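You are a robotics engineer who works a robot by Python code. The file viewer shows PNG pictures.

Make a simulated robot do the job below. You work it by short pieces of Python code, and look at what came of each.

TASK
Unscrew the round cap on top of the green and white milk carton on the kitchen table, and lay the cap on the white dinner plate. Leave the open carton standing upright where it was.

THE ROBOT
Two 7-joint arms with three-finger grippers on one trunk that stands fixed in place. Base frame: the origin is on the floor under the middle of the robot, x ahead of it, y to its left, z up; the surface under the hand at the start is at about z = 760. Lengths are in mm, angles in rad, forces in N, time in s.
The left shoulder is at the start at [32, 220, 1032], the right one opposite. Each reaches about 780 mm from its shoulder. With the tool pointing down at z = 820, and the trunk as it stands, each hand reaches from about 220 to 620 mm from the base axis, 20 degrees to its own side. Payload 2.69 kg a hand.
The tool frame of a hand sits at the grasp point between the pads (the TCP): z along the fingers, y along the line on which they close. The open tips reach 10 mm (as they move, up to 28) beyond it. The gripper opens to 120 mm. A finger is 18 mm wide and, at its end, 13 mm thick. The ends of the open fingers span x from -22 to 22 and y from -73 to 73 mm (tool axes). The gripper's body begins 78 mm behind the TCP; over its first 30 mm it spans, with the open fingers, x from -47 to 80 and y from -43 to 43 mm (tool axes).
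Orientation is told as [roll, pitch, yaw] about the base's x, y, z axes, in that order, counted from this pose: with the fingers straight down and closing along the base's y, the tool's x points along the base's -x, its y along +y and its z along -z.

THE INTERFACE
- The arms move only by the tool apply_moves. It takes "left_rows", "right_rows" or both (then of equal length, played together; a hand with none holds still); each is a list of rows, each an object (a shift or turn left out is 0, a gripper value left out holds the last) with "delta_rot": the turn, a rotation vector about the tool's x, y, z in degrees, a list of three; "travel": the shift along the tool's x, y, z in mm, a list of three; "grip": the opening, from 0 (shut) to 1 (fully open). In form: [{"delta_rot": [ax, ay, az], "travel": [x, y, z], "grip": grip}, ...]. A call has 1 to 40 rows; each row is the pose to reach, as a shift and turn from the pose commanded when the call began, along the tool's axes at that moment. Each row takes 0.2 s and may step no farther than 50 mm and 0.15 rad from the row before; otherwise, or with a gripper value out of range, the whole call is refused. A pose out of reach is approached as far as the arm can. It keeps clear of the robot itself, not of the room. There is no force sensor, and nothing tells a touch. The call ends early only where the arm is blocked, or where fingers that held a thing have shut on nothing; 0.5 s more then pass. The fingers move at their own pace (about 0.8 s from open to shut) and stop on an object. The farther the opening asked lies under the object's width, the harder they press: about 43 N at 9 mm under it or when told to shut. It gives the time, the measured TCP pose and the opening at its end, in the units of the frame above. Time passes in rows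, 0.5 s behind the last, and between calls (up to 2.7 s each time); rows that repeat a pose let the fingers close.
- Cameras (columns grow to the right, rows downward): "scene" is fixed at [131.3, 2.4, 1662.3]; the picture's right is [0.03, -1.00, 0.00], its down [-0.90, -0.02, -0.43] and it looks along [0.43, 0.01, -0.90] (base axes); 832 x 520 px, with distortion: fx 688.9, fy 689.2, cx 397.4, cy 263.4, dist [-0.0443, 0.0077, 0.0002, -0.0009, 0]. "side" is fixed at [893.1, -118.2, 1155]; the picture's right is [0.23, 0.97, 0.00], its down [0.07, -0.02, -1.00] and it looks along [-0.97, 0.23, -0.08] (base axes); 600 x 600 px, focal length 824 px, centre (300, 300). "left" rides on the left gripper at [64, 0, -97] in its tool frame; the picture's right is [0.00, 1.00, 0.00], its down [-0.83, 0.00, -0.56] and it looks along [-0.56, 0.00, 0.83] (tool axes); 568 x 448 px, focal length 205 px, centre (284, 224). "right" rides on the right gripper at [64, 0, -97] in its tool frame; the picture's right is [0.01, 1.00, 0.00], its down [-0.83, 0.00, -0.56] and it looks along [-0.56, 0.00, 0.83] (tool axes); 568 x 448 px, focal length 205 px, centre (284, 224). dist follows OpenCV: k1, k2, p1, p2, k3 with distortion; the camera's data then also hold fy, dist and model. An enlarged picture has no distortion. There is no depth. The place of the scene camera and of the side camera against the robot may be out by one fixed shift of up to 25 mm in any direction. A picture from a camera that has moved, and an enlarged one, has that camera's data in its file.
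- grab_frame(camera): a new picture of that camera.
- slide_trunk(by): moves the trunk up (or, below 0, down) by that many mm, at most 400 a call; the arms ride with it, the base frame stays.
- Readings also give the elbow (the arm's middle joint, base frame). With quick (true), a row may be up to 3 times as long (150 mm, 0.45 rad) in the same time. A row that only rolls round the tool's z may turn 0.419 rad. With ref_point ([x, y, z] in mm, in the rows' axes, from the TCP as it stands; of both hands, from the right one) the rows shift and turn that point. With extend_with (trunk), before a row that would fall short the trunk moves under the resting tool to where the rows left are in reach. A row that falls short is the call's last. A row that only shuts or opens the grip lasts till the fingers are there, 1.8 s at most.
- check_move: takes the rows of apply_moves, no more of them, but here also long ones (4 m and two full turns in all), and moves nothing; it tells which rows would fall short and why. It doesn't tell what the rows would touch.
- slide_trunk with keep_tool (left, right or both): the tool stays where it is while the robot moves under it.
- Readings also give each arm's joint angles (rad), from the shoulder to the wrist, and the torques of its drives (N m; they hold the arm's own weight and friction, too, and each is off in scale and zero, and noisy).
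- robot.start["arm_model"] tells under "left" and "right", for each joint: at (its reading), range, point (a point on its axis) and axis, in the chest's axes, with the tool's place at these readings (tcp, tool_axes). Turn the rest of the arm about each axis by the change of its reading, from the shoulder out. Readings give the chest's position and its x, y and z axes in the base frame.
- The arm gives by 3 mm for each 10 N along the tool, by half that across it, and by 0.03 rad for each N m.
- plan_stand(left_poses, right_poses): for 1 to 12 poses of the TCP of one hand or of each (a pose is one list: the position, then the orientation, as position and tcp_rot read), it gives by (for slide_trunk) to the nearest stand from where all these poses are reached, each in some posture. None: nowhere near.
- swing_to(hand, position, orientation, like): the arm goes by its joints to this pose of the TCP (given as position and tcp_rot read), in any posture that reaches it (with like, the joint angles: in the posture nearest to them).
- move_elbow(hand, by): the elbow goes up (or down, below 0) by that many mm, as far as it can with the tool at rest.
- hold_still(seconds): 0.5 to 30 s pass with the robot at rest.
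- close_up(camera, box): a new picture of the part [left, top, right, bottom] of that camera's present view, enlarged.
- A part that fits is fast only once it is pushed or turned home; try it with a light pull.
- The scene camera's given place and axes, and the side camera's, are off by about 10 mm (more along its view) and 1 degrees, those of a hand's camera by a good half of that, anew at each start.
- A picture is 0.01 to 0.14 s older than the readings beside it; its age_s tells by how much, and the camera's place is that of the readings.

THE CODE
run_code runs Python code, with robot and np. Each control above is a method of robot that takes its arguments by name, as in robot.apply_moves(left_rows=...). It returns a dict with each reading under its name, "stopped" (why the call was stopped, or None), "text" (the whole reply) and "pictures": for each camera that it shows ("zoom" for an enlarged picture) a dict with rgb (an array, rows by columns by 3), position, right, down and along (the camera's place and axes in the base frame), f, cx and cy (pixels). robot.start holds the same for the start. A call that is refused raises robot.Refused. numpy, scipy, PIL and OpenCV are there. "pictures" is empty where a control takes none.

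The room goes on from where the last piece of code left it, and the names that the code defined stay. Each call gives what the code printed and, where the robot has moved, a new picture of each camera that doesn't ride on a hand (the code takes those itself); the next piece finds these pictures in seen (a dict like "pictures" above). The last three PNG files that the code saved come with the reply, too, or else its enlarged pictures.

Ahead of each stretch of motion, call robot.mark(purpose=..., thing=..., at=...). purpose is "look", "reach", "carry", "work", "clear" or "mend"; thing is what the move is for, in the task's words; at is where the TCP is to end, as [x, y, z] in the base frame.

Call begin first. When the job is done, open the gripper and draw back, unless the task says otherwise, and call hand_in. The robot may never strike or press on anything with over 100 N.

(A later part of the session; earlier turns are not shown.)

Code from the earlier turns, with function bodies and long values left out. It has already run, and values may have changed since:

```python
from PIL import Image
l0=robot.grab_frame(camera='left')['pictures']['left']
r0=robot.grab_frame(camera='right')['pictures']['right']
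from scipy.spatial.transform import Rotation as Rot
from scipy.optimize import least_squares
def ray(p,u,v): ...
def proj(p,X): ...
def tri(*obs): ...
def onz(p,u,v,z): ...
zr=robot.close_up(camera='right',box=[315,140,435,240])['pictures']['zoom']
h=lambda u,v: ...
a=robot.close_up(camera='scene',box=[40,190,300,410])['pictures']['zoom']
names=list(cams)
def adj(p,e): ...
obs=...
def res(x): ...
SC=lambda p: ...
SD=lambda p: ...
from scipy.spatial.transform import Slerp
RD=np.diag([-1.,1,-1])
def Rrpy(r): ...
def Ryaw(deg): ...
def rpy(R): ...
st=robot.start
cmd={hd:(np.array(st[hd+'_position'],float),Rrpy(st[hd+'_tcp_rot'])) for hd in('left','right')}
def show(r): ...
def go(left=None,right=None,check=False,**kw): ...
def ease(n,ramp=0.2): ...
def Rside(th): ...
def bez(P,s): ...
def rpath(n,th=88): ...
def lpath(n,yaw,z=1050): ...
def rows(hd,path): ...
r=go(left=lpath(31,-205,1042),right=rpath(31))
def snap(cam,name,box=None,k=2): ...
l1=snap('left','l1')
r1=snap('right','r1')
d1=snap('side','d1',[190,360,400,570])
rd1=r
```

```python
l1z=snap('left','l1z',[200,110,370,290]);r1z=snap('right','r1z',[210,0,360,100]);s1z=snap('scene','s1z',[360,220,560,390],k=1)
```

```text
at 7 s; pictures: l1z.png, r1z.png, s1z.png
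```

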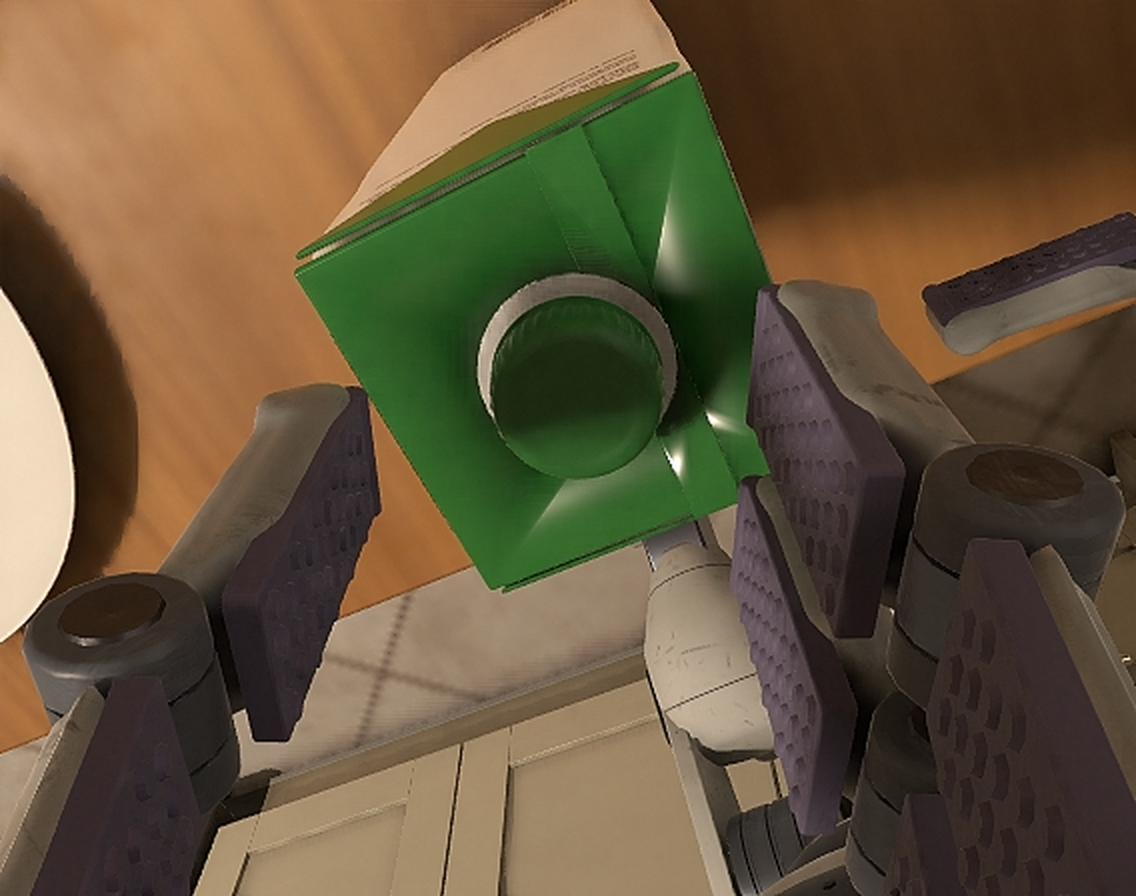

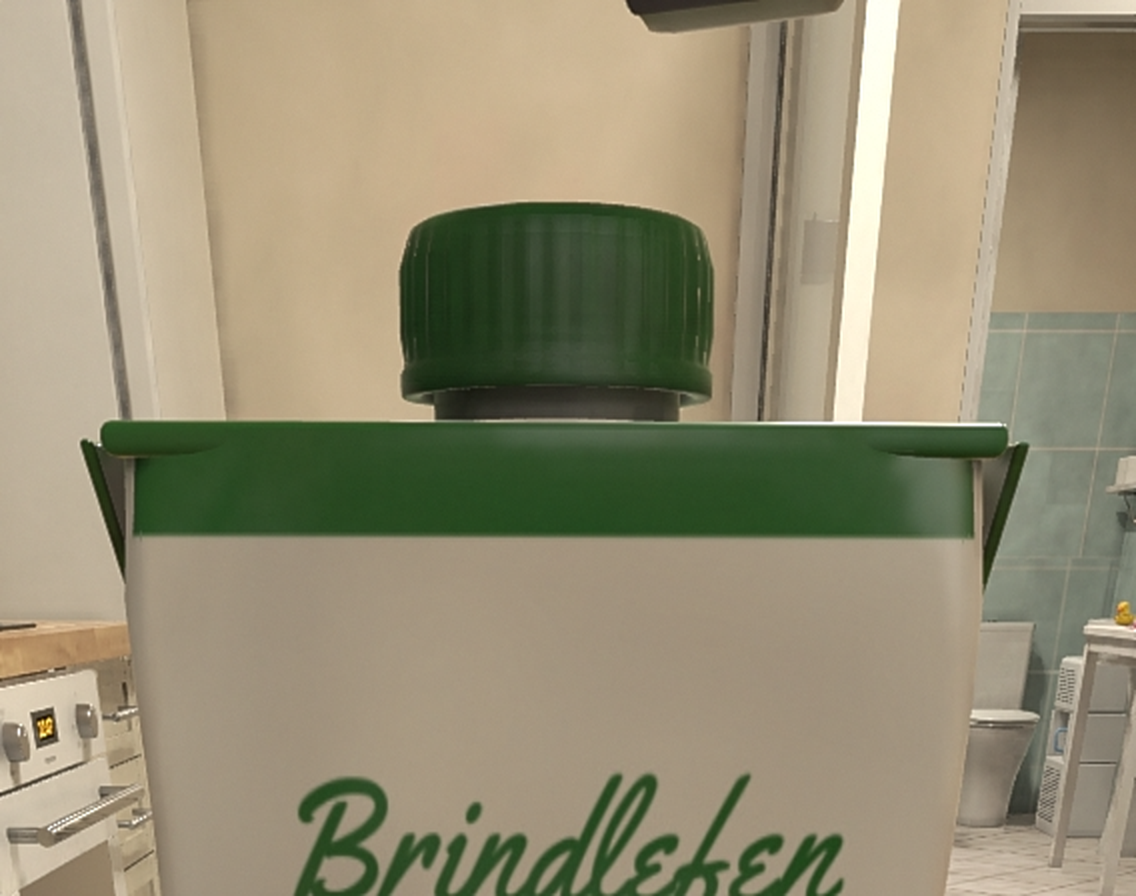

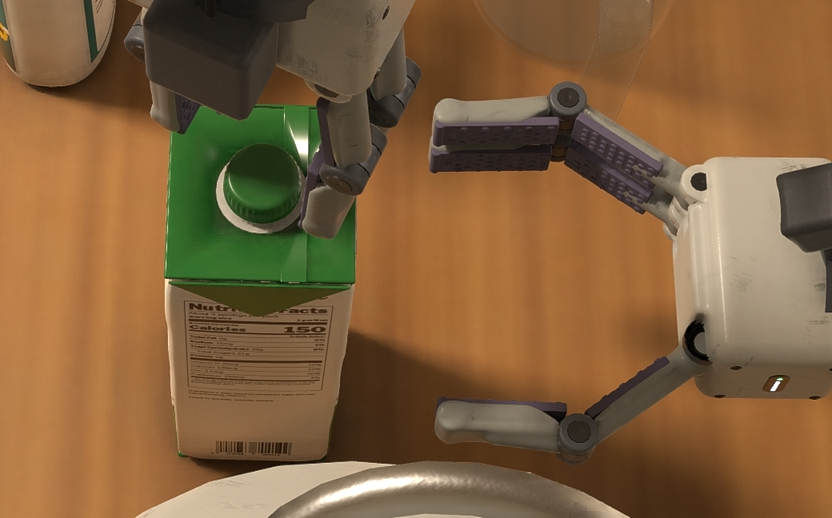

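```python
def pose(r,hd): return np.array(r[hd+'_position'],float),Rrpy(r[hd+'_tcp_rot'])
PL0,PR0,PL1,PR1=pose(st,'left'),pose(st,'right'),pose(rd1,'left'),pose(rd1,'right')
def adjc(p,e):
    C=np.c_[p['right'],p['down'],p['along']]
    return adj(p,np.r_[C@e[:3],C@e[3:]])
obs.pop('tip',None)
obs['cap']=obs['cap'][:4]+[('l',l1z,*h(577,404))]
obs['FL']=obs['FL'][:2]+[('l',l1z,*h(296,272))]
obs['NL']=obs['NL'][:3]+[('l',l1z,*h(491,588))]
obs['FR']=obs['FR'][:4]+[('l',l1z,*h(694,72)),('r',r1z,*h(1005,428))]
obs['NR']=obs['NR'][:4]+[('r',r1z,*h(103,426))]
obs['bNR']=obs['bNR'][:2]+[('r',r1,*h(511,595))]
obs['bFR']=[('r',zr,*h(193,349)),('r',r1,*h(621,596))]
obs['tL']=obs['tL'][:2]+[('l',l1,*h(270,550))]
keys=list(obs)
def pads(n,p,P,w,ti,pts):
    T=[(9,-1),(-9,-1),(22,1),(4,1),(-4,1),(-22,1)]
    return [(n,p,P,x,sg*w/2,ti,h(*uv)) for (x,sg),uv in zip(T,pts) if uv]
known=pads('l',l1z,PL1,48.4,0,[(366,393),(381,508),(758,290),(748,418),(740,481),(730,583)])+\
pads('sd',d1,PL1,48.4,0,[(826,552),None,(325,558),(367,512),(388,488),(428,442)])+\
pads('r',r1,PR1,103.9,1,[(401,405),(413,450),(756,368),(741,415),(735,441),(724,481)])+\
pads('r',r0,PR0,120.2,2,[(369,417),(382,463),(793,378),(777,428),(768,456),(756,496)])+\
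pads('l',l0,PL0,120.2,2,[(354,404),(368,452),(795,358),(777,413),(769,442),(755,486)])
def res(x):
    E={n:x[6*i:6*i+6] for i,n in enumerate(names)};T=x[24:27];P=x[27:].reshape(-1,3);r=[]
    for k,X in zip(keys,P):
        for n,p,u,v in obs[k]: r+=list((proj(adjc(p,E[n]),X)[0]-[u,v])/(3 if k=='cap' else 1.5))
        if k in('bNL','bNR','tL','tR','bFR'): r.append((X[2]-760)/3)
    for n,p,Po,xx,yy,ti,uv in known:
        r+=list((proj(adjc(p,E[n]),Po[0]+Po[1]@[xx,yy,T[ti]])[0]-uv)/(1.5 if p['f']<300 else 4))
    for n in names:
        if n in('sc','sd'): r+=list(E[n][:3]/20)+list(E[n][3:]/0.015)
        else: r+=list(E[n][:3]/4)+list(E[n][3:]/0.008)
    r+=list((T-[27,17,9.5])/2)
    return np.array(r)
x0=np.r_[np.zeros(24),27,17,10,np.concatenate([tri(*[o[1:] for o in obs[k]])[0] if k[0]!='t' else onz(*obs[k][0][1:],760) for k in keys])]
s=least_squares(res,x0,x_scale='jac')
E={n:s.x[6*i:6*i+6] for i,n in enumerate(names)}
for n in E:print(n,E[n][:3].round(1),np.degrees(E[n][3:]).round(2))
PT=dict(zip(keys,s.x[27:].reshape(-1,3)))
for k in PT:print(k,PT[k].round(1))
print(s.cost,s.x[24:27],np.mean([PT[k] for k in('NL','NR','FL','FR')],0))
def ony(p,u,v,y):
    o,d=ray(p,u,v);return (o+d*(y-o[1])/d[1]).round(1)
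q=adjc(r1z,E['r']);yc=PT['cap'][1]
print('cap edges',ony(q,*h(400,398),yc),ony(q,*h(713,400),yc),'top',ony(q,*h(556,202),yc-12),'bottom',ony(q,*h(556,385),yc-13))
print('plate',tri((adjc(a,E['sc']),403,272),(adjc(l0,E['l']),*h(713,338)),(adjc(r0,E['r']),*h(962,367)),(adjc(l1,E['l']),*h(238,372))))
```

```text
sc [-3.7 20.   0.5] [-0.95  0.   -0.11]
sd [ 6.2  6.  23.4] [-0.73  0.09  0.3 ]
l [0.7 0.6 3. ] [ 0.17 -0.5  -0.16]
r [-0.3 -3.  -1.2] [-0.05 -0.49  0.06]
cap [ 4.002e+02 -1.000e-01  9.954e+02]
NL [367.4  32.9 980.4]
NR [367.3 -32.3 980.7]
FL [433.   32.8 980.4]
FR [433.2 -32.5 980.7]
bNL [368.6  32.4 758.7]
bNR [367.6 -33.7 761.6]
tL [251.9 518.8 760.3]
tR [ 251.4 -320.4  760.2]
bFR [432.3 -32.7 759.4]
33.92967746730357 [28.30989042 14.34685869  9.68977624] [4.00212918e+02 2.21754970e-01 9.80540262e+02]
cap edges [ 3.862e+02 -1.000e-01  9.846e+02] [ 4.139e+02 -1.000e-01  9.845e+02] top [400.2 -12.1 995.5] bottom [400.2 -13.1 984.5]
plate (array([449.1, 344.7, 755.8]), [3.5, 3.4, 4.4, 4.6])
at 7 s; pictures: none, as the robot has not moved
```

```python
robot.mark(purpose='reach',thing='milk carton (right hand holds it) and its cap (left hand)',at=[400,-11,900])
e=ease(8,0.3)
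pr=[(bez([cmd['right'][0],[400,-60,902],[400,-11,900.5]],s),Rside(88),0.85-0.17*s) for s in e]
pl=[(bez([cmd['left'][0],[399.8,-1.2,1030],[399.8,-1.2,1012.3]],s),Ryaw(-205-5*s),0.4-0.05*s) for s in e]
for g in(0.58,0.48):
    pr.append((pr[-1][0],pr[-1][1],g));pl.append(pl[-1])
rd2=go(left=pl,right=pr)
l2z=snap('left','l2z',[200,130,370,310]);r2=snap('right','r2');d2=snap('side','d2',[190,390,400,600])
```

```text
time_s: 9.8
left_position: [400.8, 0.4, 1013.6]
left_tcp_rot: [-0.003, 0.0, 2.62]
left_gripper_width: 42.6
left_joint angles: [2.412, 0.154, 1.527, 1.337, -1.072, -1.728, -2.45]
left_joint torques: [13.05, 2.23, 5.93, -2.31, 0.02, -0.07, 0.03]
left_elbow: [281.8, 237.0, 1180.4]
right_position: [399.5, -11.4, 901.1]
right_tcp_rot: [0.104, 1.535, -1.463]
right_gripper_width: 67.9
right_joint angles: [1.824, 0.86, 1.216, 1.817, 0.316, -0.665, 0.983]
right_joint torques: [15.0, -0.7, 5.6, 2.58, 0.35, -1.01, -0.03]
right_elbow: [241.5, -426.4, 1012.3]
left joints allow a turn about the tool's z of: [0.524, -5.934]
right joints allow a turn about the tool's z of: [2.618, -4.887]
trunk travel left (down, up): [-397.0, 41.0]
chest position: [11.7, 1.1, 1038.8]
chest axes: [[0.9511, 0.0, -0.3089], [0.0, 1.0, 0.0], [0.3089, 0.0, 0.9511]]
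at 10 s; pictures: scene, side, l2z.png, r2.png, d2.png
```

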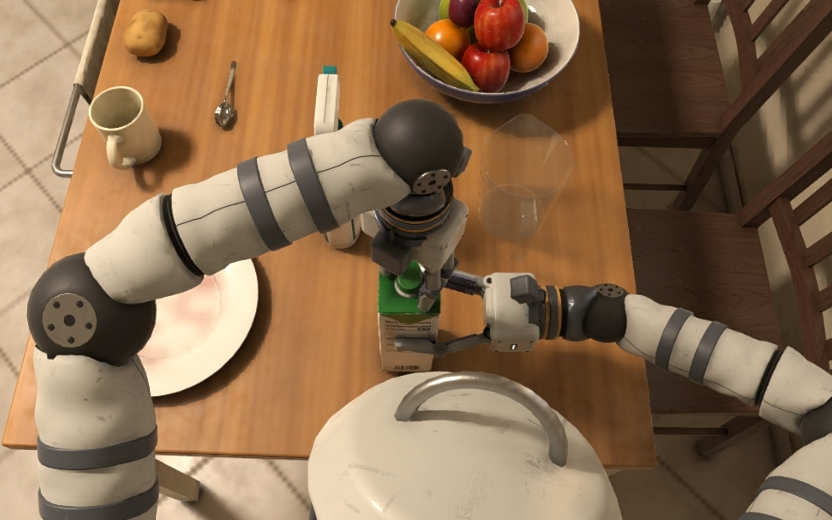

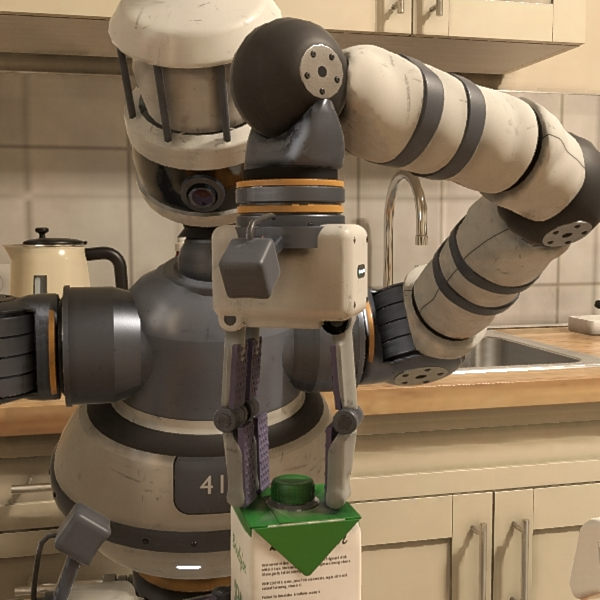

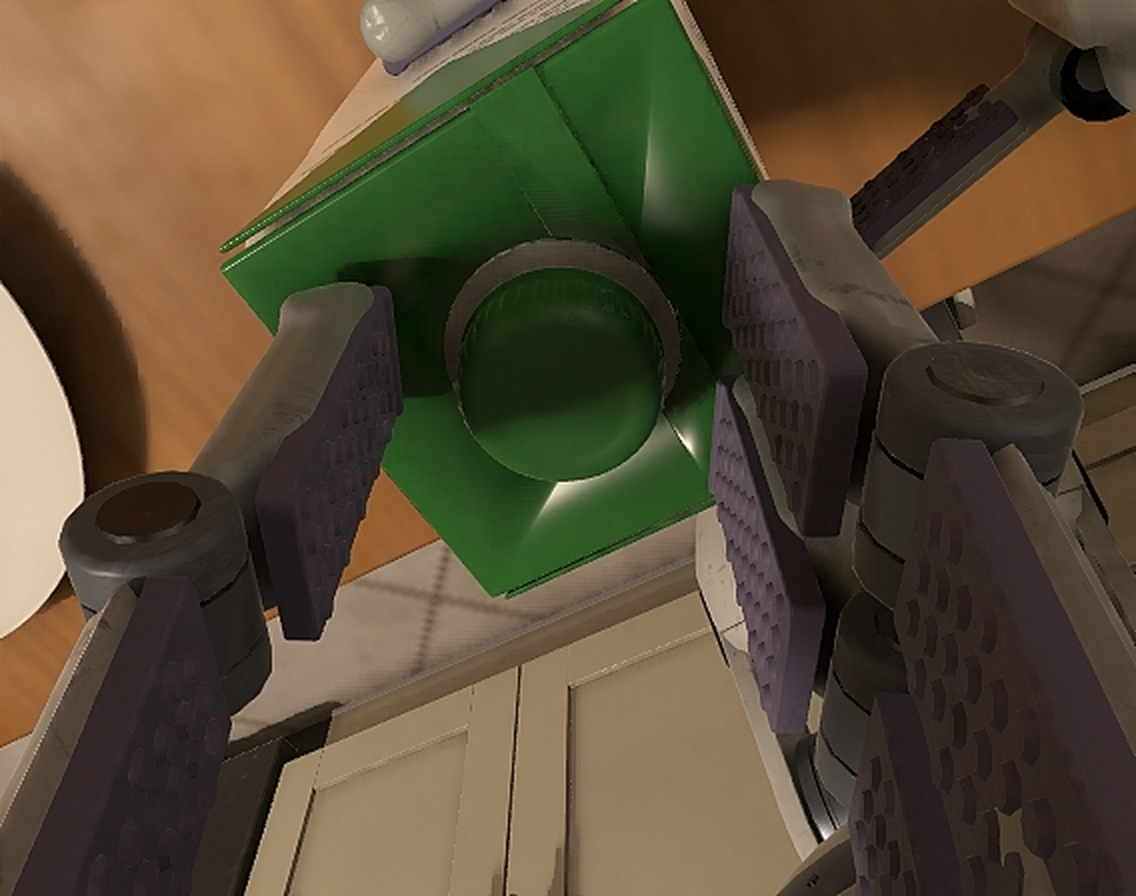

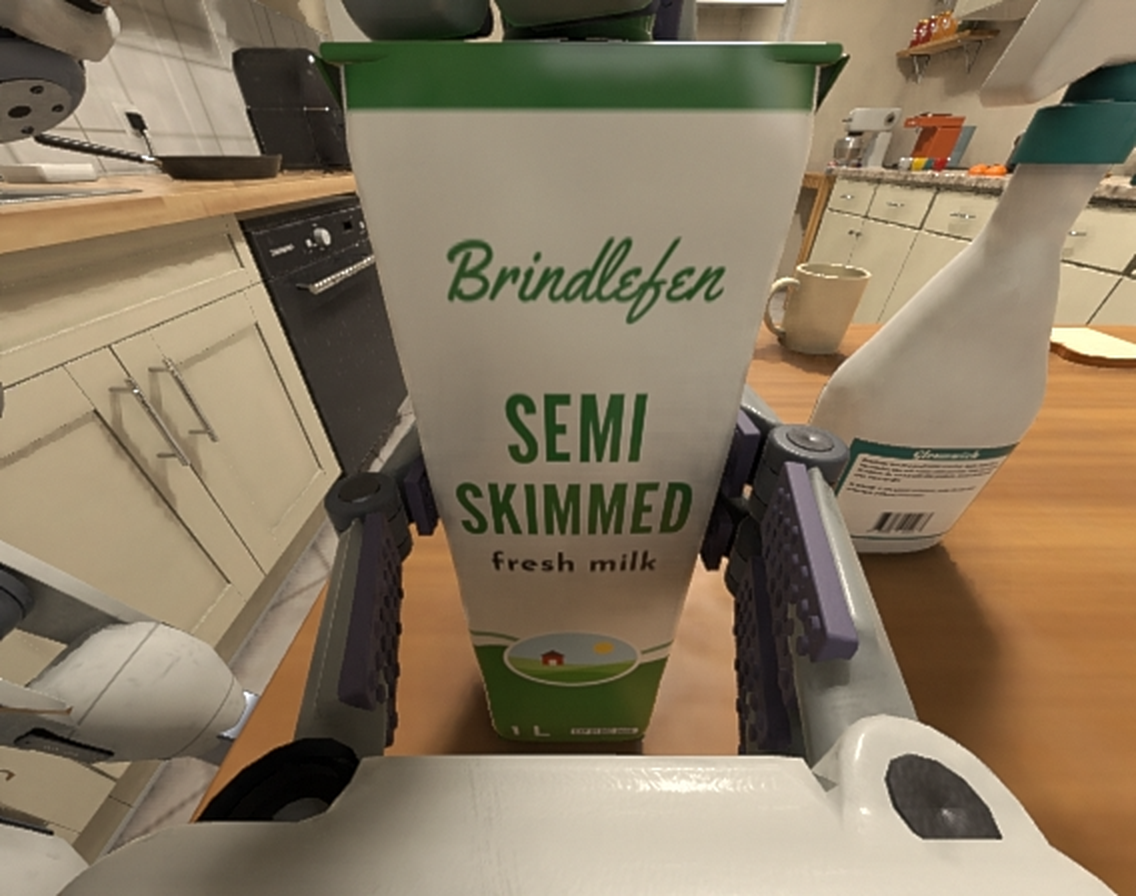

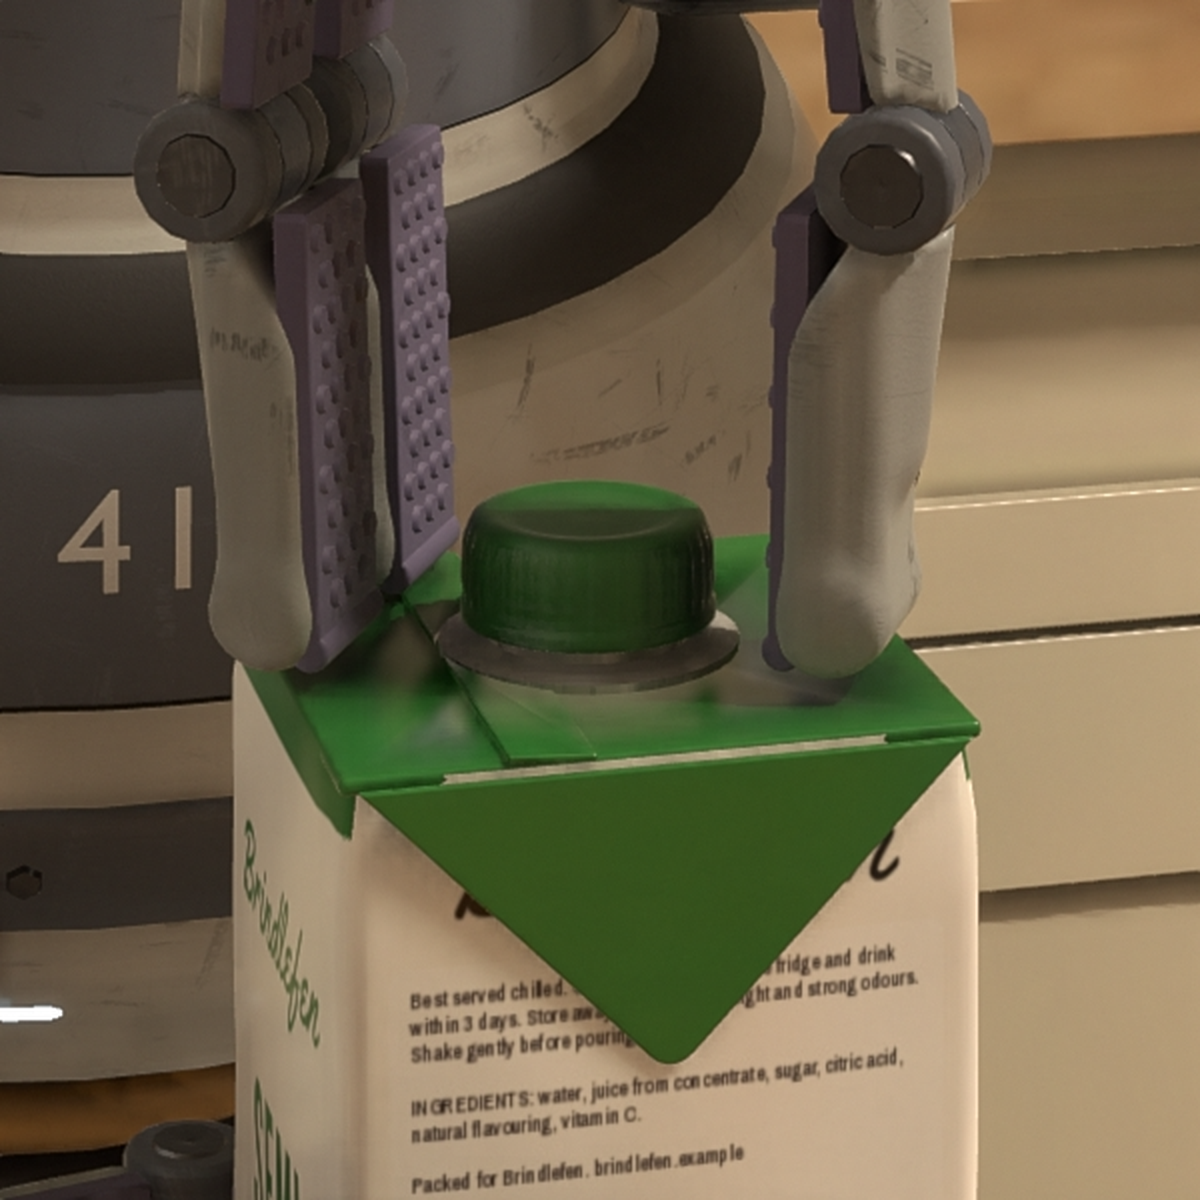

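```python
robot.mark(purpose='work',thing='cap of the milk carton: grip and unscrew',at=[400,0,1014])
P=cmd['left'][0].copy()
rd3=go(left=[(P,Ryaw(-210),0.12)])
if 21<rd3['left_gripper_width']<31:
    rd4=go(left=[(P+[0,0,1.3*s],Ryaw(-210+180*s),None) for s in ease(14,0.25)])
l3z=snap('left','l3z',[200,130,370,310]);r3=snap('right','r3',[150,0,430,120]);d3=snap('side','d3',[190,390,400,600])
```

```text
time_s: 10.6
left_position: [401.0, 0.2, 1013.5]
left_tcp_rot: [-0.003, 0.0, 2.624]
left_gripper_width: 26.8
left_joint angles: [2.41, 0.152, 1.527, 1.335, -1.072, -1.728, -2.449]
left_joint torques: [13.47, 1.99, 5.81, -2.18, -0.08, -0.24, -0.01]
left_elbow: [285.8, 235.4, 1174.3]
right_position: [399.6, -11.4, 901.0]
right_tcp_rot: [0.072, 1.536, -1.493]
right_gripper_width: 67.9
right_joint angles: [1.824, 0.86, 1.218, 1.819, 0.318, -0.661, 0.983]
right_joint torques: [14.69, 0.09, 5.45, 2.81, 0.34, -1.01, -0.08]
right_elbow: [241.5, -426.4, 1012.3]
left joints allow a turn about the tool's z of: [0.524, -5.934]
trunk travel left (down, up): [-397.0, 41.0]
chest position: [11.7, 1.0, 1038.8]
chest axes: [[0.9511, 0.0, -0.3089], [0.0, 1.0, 0.0001], [0.3089, -0.0001, 0.9511]]
time_s: 13.9
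left_position: [398.9, 0.2, 1015.1]
left_tcp_rot: [0.001, 0.004, -0.518]
left_gripper_width: 26.8
left_joint angles: [2.763, 0.047, 1.005, 1.34, -0.6, -1.445, 0.438]
left_joint torques: [10.3, 4.33, 2.92, -4.96, -0.65, 0.96, 0.01]
left_elbow: [232.3, 210.1, 1246.3]
right_position: [400.7, -12.3, 899.7]
right_tcp_rot: [-0.067, 1.54, -1.633]
right_gripper_width: 67.9
right_joint angles: [1.826, 0.86, 1.218, 1.815, 0.319, -0.667, 0.986]
right_joint torques: [15.03, -1.66, 5.32, 4.05, 0.06, -1.43, -0.14]
right_elbow: [242.8, -423.1, 1009.8]
left joints allow a turn about the tool's z of: [3.665, -2.793]
trunk travel left (down, up): [-397.0, 41.0]
chest position: [11.8, 1.3, 1038.2]
chest axes: [[0.9505, 0.0, -0.3106], [0.0, 1.0, -0.0002], [0.3106, 0.0002, 0.9505]]
at 14 s; pictures: scene, side, l3z.png, r3.png, d3.png
```

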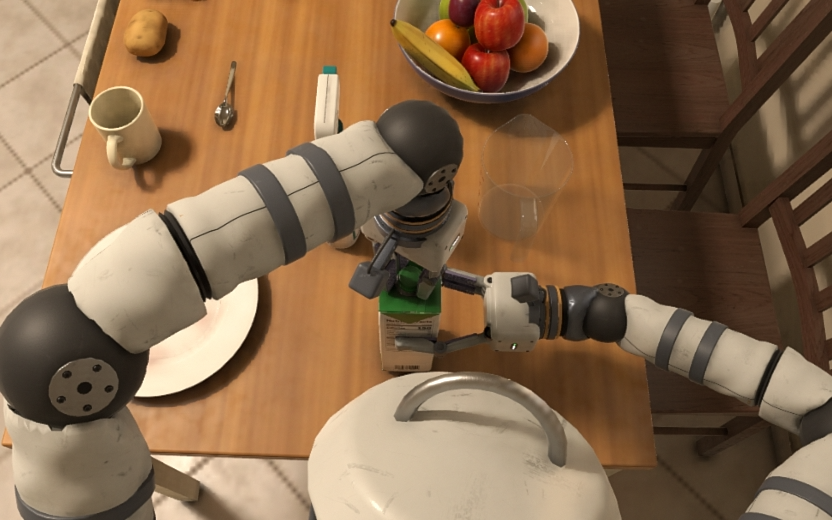

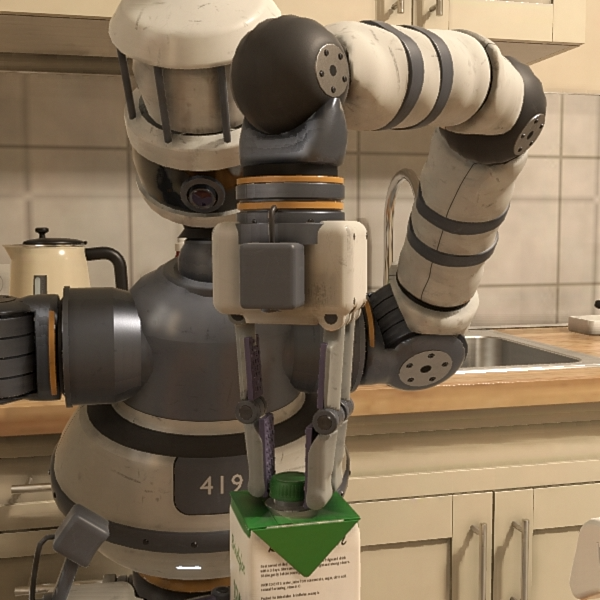

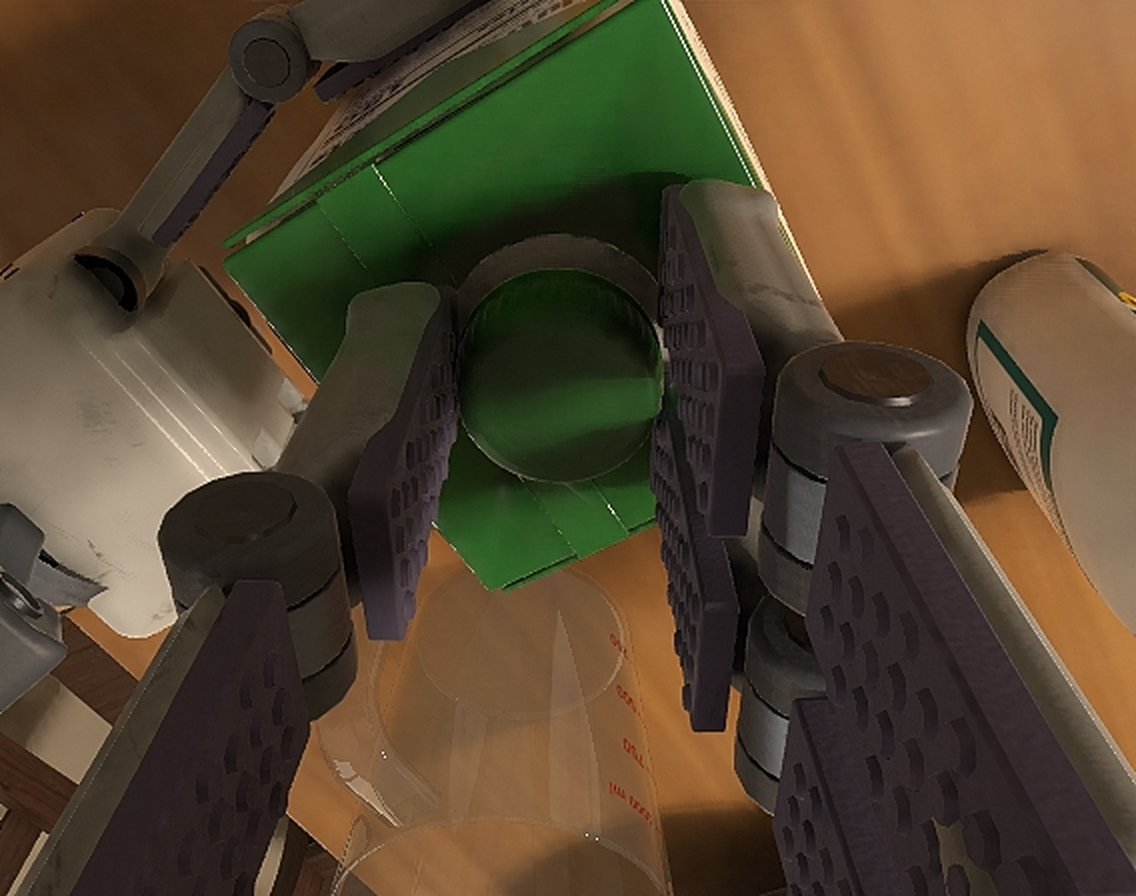

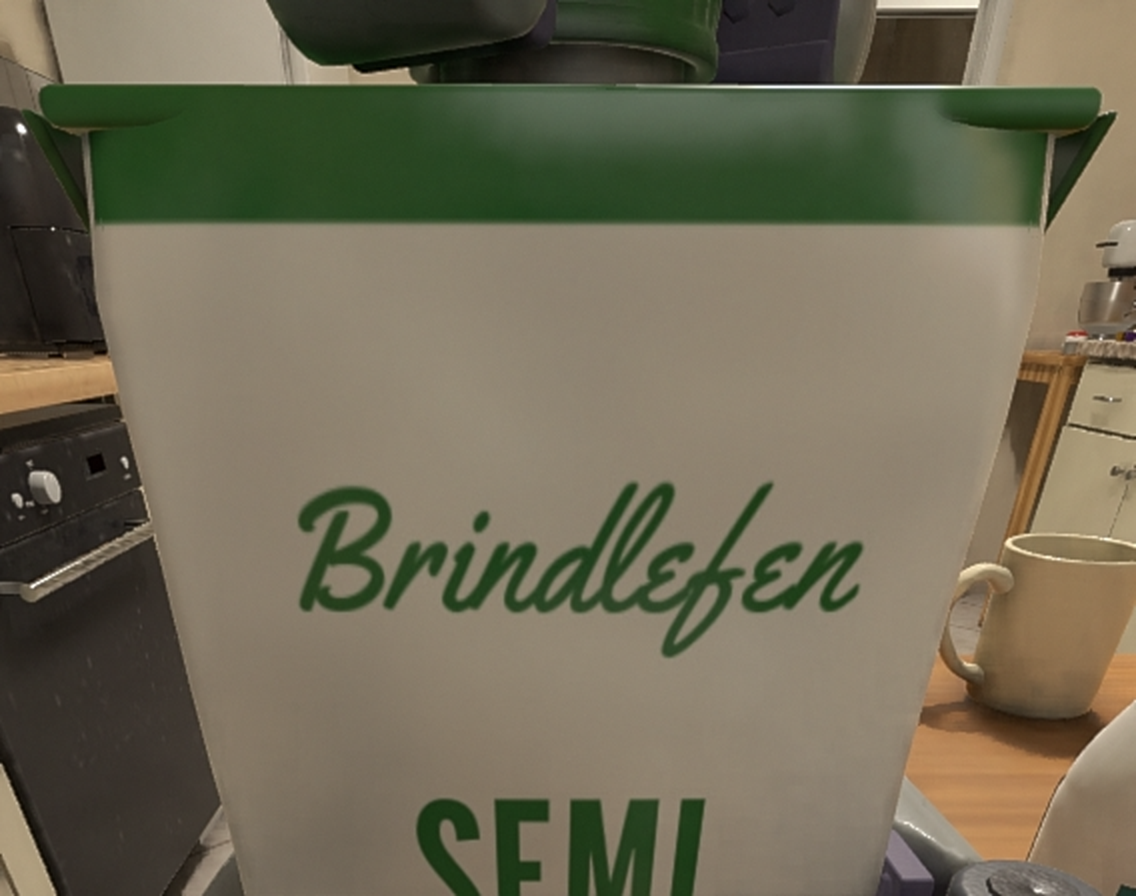

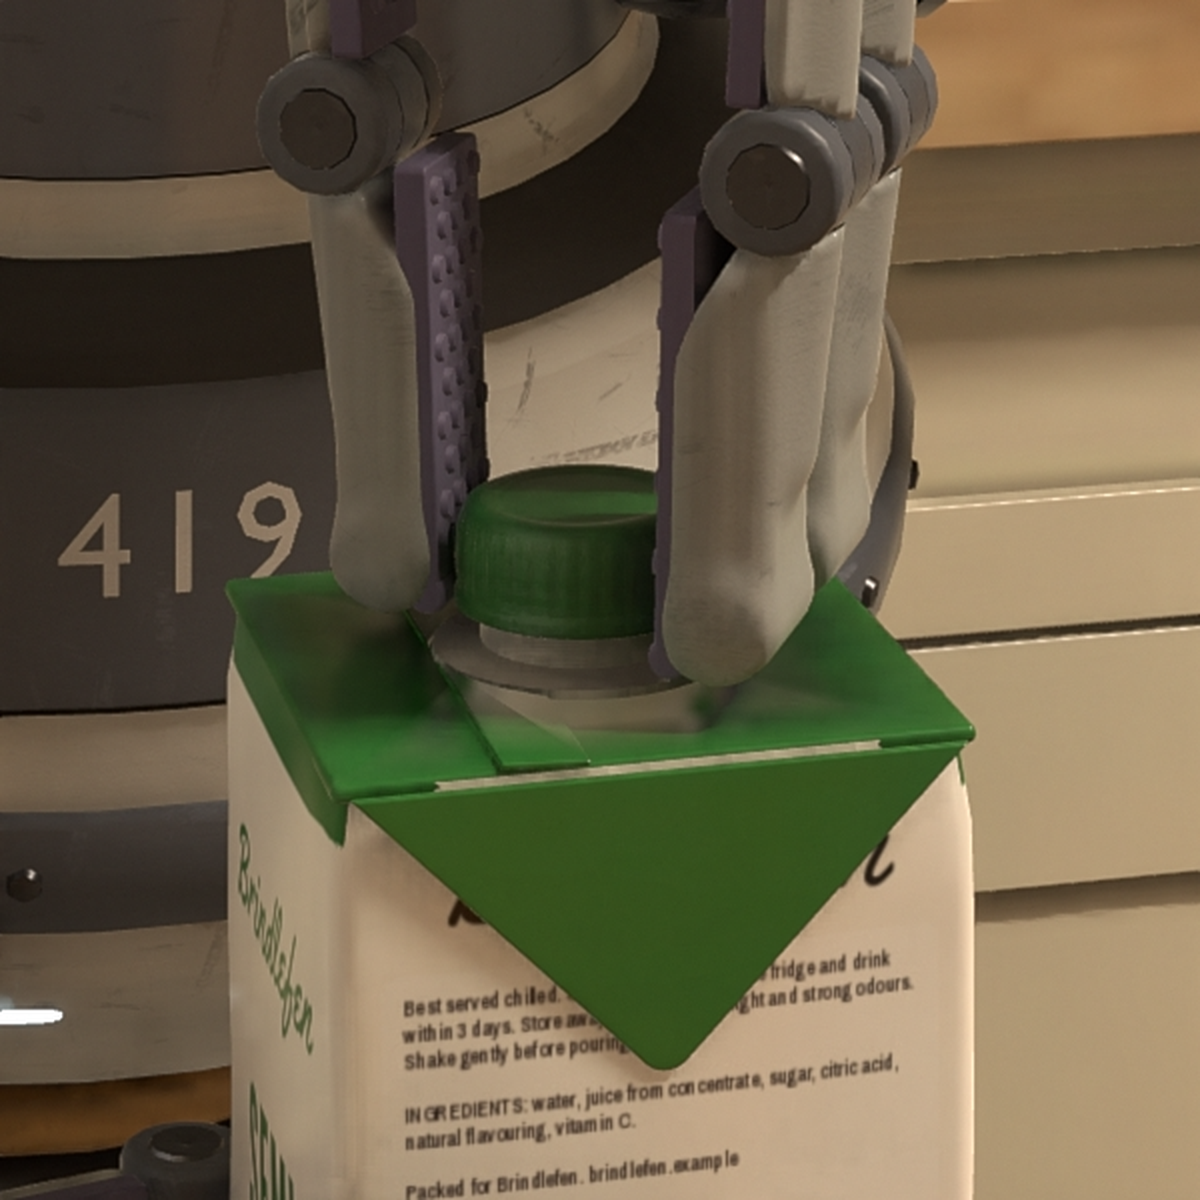

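```python
P=cmd['left'][0].copy()
pa=[(P+[0.5*s,0,2.8*s],Ryaw(-30+152*s),None) for s in ease(11,0.25)]
ck=go(left=pa,check=True)
if 'every row' in ck['text']:
    rd5=go(left=pa)
l4z=snap('left','l4z',[200,130,370,310]);r4=snap('right','r4',[150,0,430,120]);d4=snap('side','d4',[190,390,400,600])
```

```text
every row is in reach
time_s: 16.5
left_position: [400.9, -1.7, 1016.1]
left_tcp_rot: [0.001, 0.003, 2.131]
left_gripper_width: 26.8
left_joint angles: [2.927, -0.094, 0.714, 1.33, -0.278, -1.347, 2.866]
left_joint torques: [10.8, 4.93, 1.45, -5.19, -0.22, -0.38, -0.04]
left_elbow: [197.7, 172.3, 1270.8]
right_position: [398.9, -10.4, 899.2]
right_tcp_rot: [0.05, 1.534, -1.52]
right_gripper_width: 67.9
right_joint angles: [1.827, 0.864, 1.22, 1.824, 0.319, -0.656, 0.983]
right_joint torques: [13.75, -0.01, 4.43, 2.82, 0.13, -0.93, 0.03]
right_elbow: [240.5, -422.5, 1011.1]
left joints allow a turn about the tool's z of: [6.283, -0.175]
trunk travel left (down, up): [-397.0, 41.0]
chest position: [12.0, 1.0, 1038.1]
chest axes: [[0.9503, 0.0, -0.3113], [0.0, 1.0, 0.0001], [0.3113, -0.0001, 0.9503]]
at 17 s; pictures: scene, side, l4z.png, r4.png, d4.png
```

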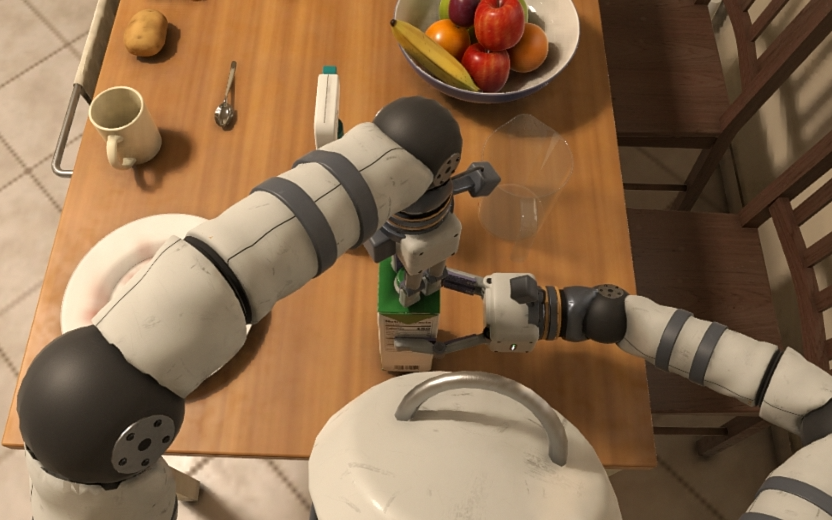

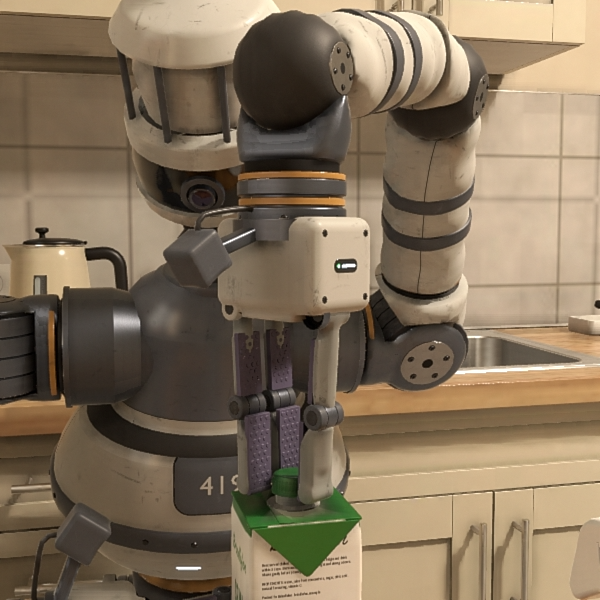

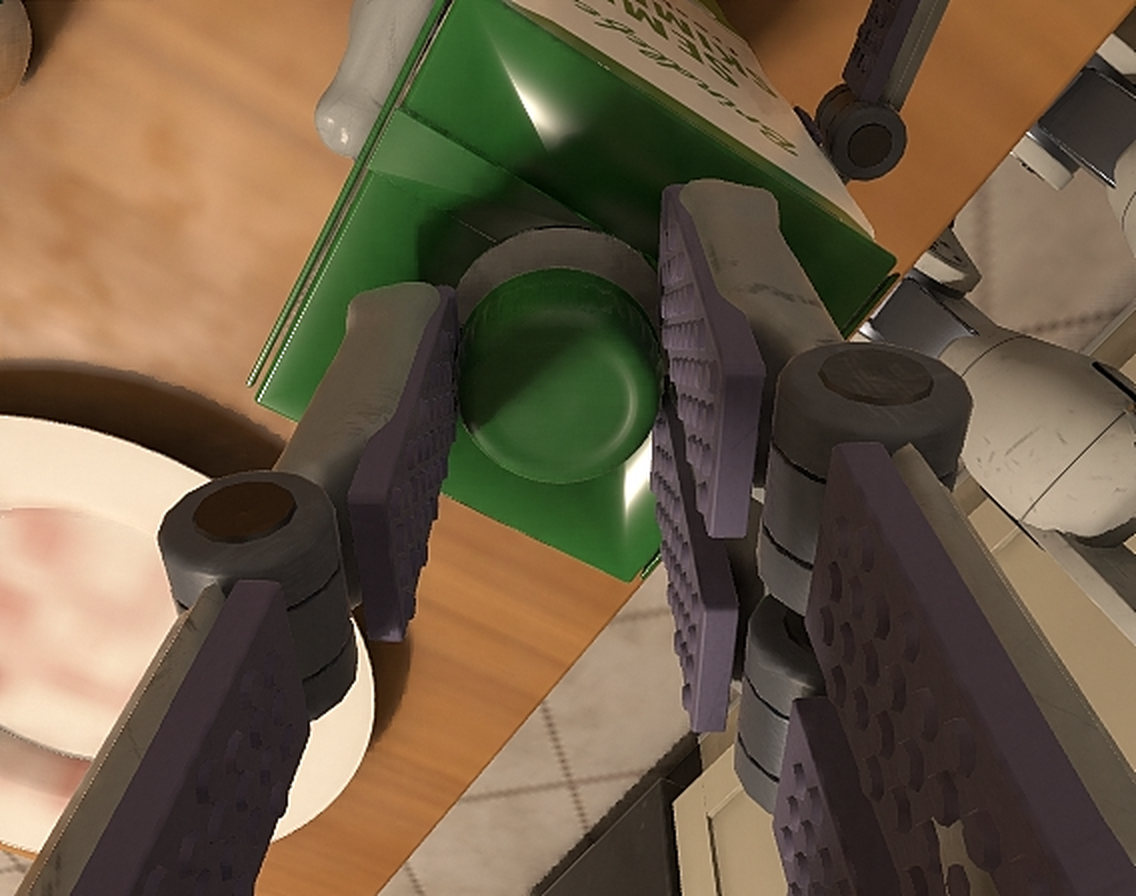

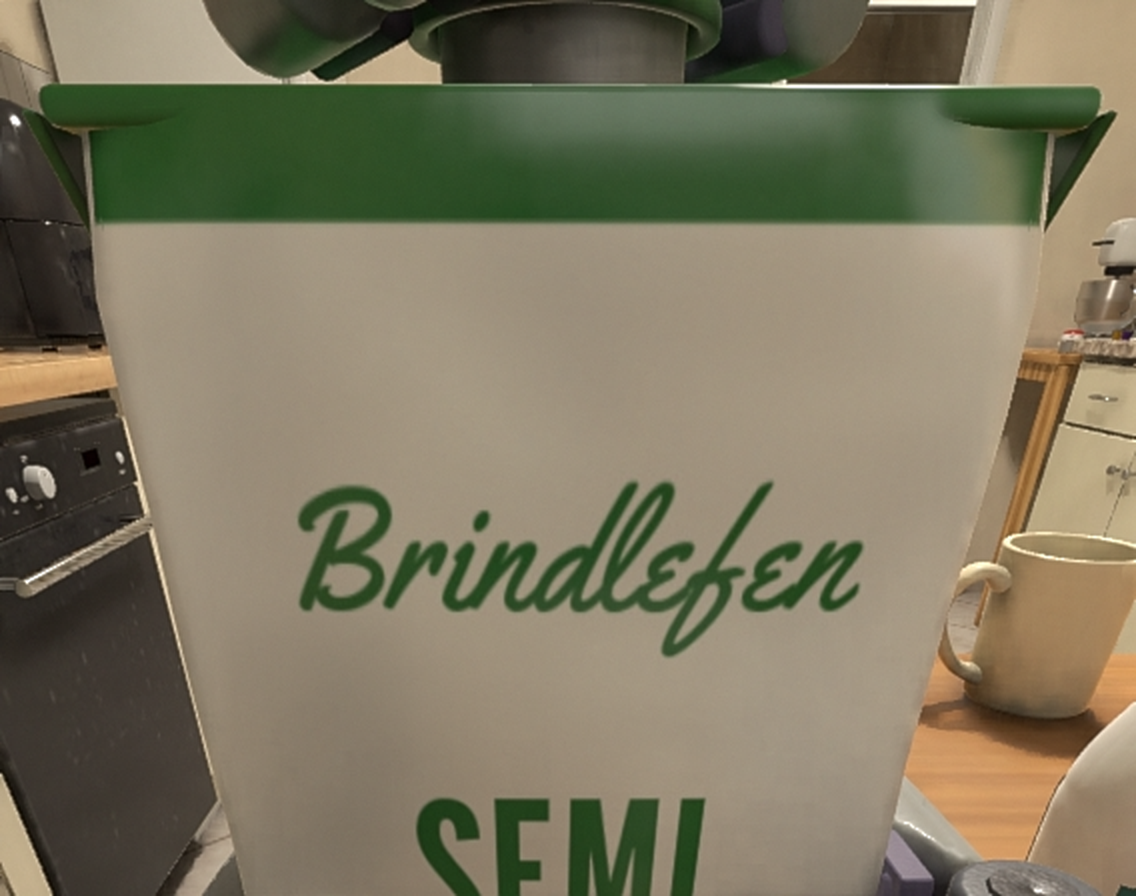

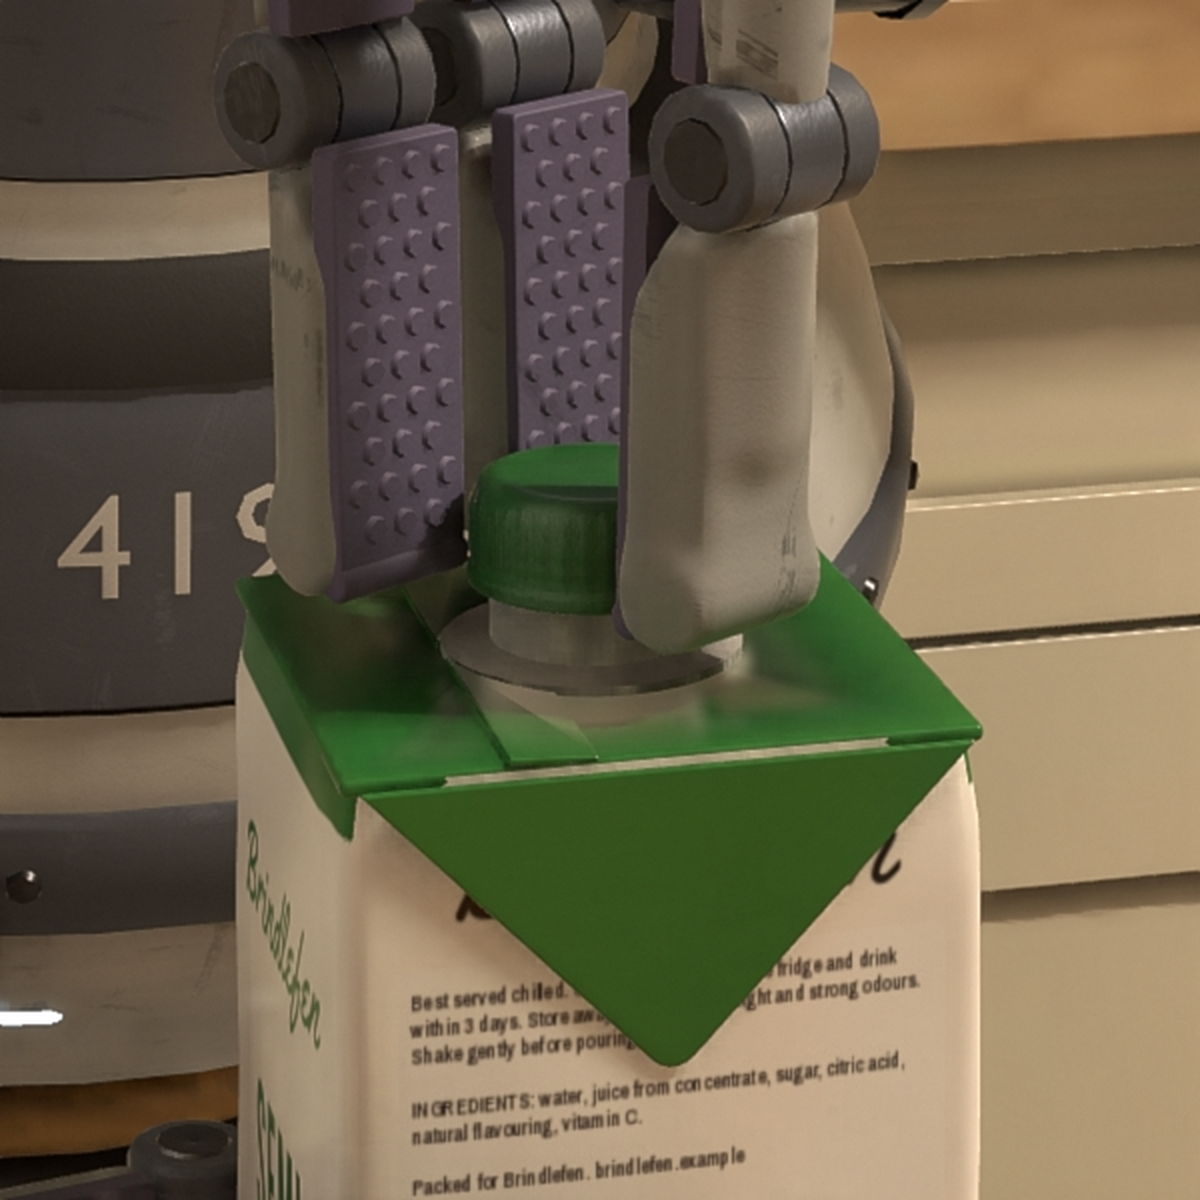

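```python
robot.mark(purpose='work',thing='cap of the milk carton: light pull to lift it off',at=[400,0,1021])
P=cmd['left'][0].copy()
rd6=go(left=[(P+[0,0,dz],Ryaw(122),None) for dz in(2,4)])
r5=snap('right','r5',[150,0,430,120],k=1);d5=snap('side','d5',[190,390,400,600])
```

```text
time_s: 17.3
left_position: [401.7, -0.7, 1020.1]
left_tcp_rot: [0.005, 0.003, 2.127]
left_gripper_width: 26.8
left_joint angles: [2.929, -0.094, 0.714, 1.321, -0.276, -1.36, 2.859]
left_joint torques: [11.77, 4.79, 1.89, -5.21, -0.16, -0.22, 0.01]
left_elbow: [195.1, 178.7, 1269.3]
right_position: [399.0, -10.4, 899.2]
right_tcp_rot: [0.043, 1.535, -1.527]
right_gripper_width: 67.9
right_joint angles: [1.827, 0.864, 1.22, 1.822, 0.319, -0.656, 0.983]
right_joint torques: [13.48, -0.49, 4.57, 2.58, 0.16, -1.01, -0.01]
right_elbow: [240.5, -422.5, 1011.1]
left joints allow a turn about the tool's z of: [6.283, -0.175]
trunk travel left (down, up): [-397.0, 41.0]
chest position: [12.1, 1.0, 1038.1]
chest axes: [[0.9503, 0.0, -0.3113], [0.0, 1.0, 0.0001], [0.3113, -0.0001, 0.9503]]
at 17 s; pictures: scene, side, r5.png, d5.png
```

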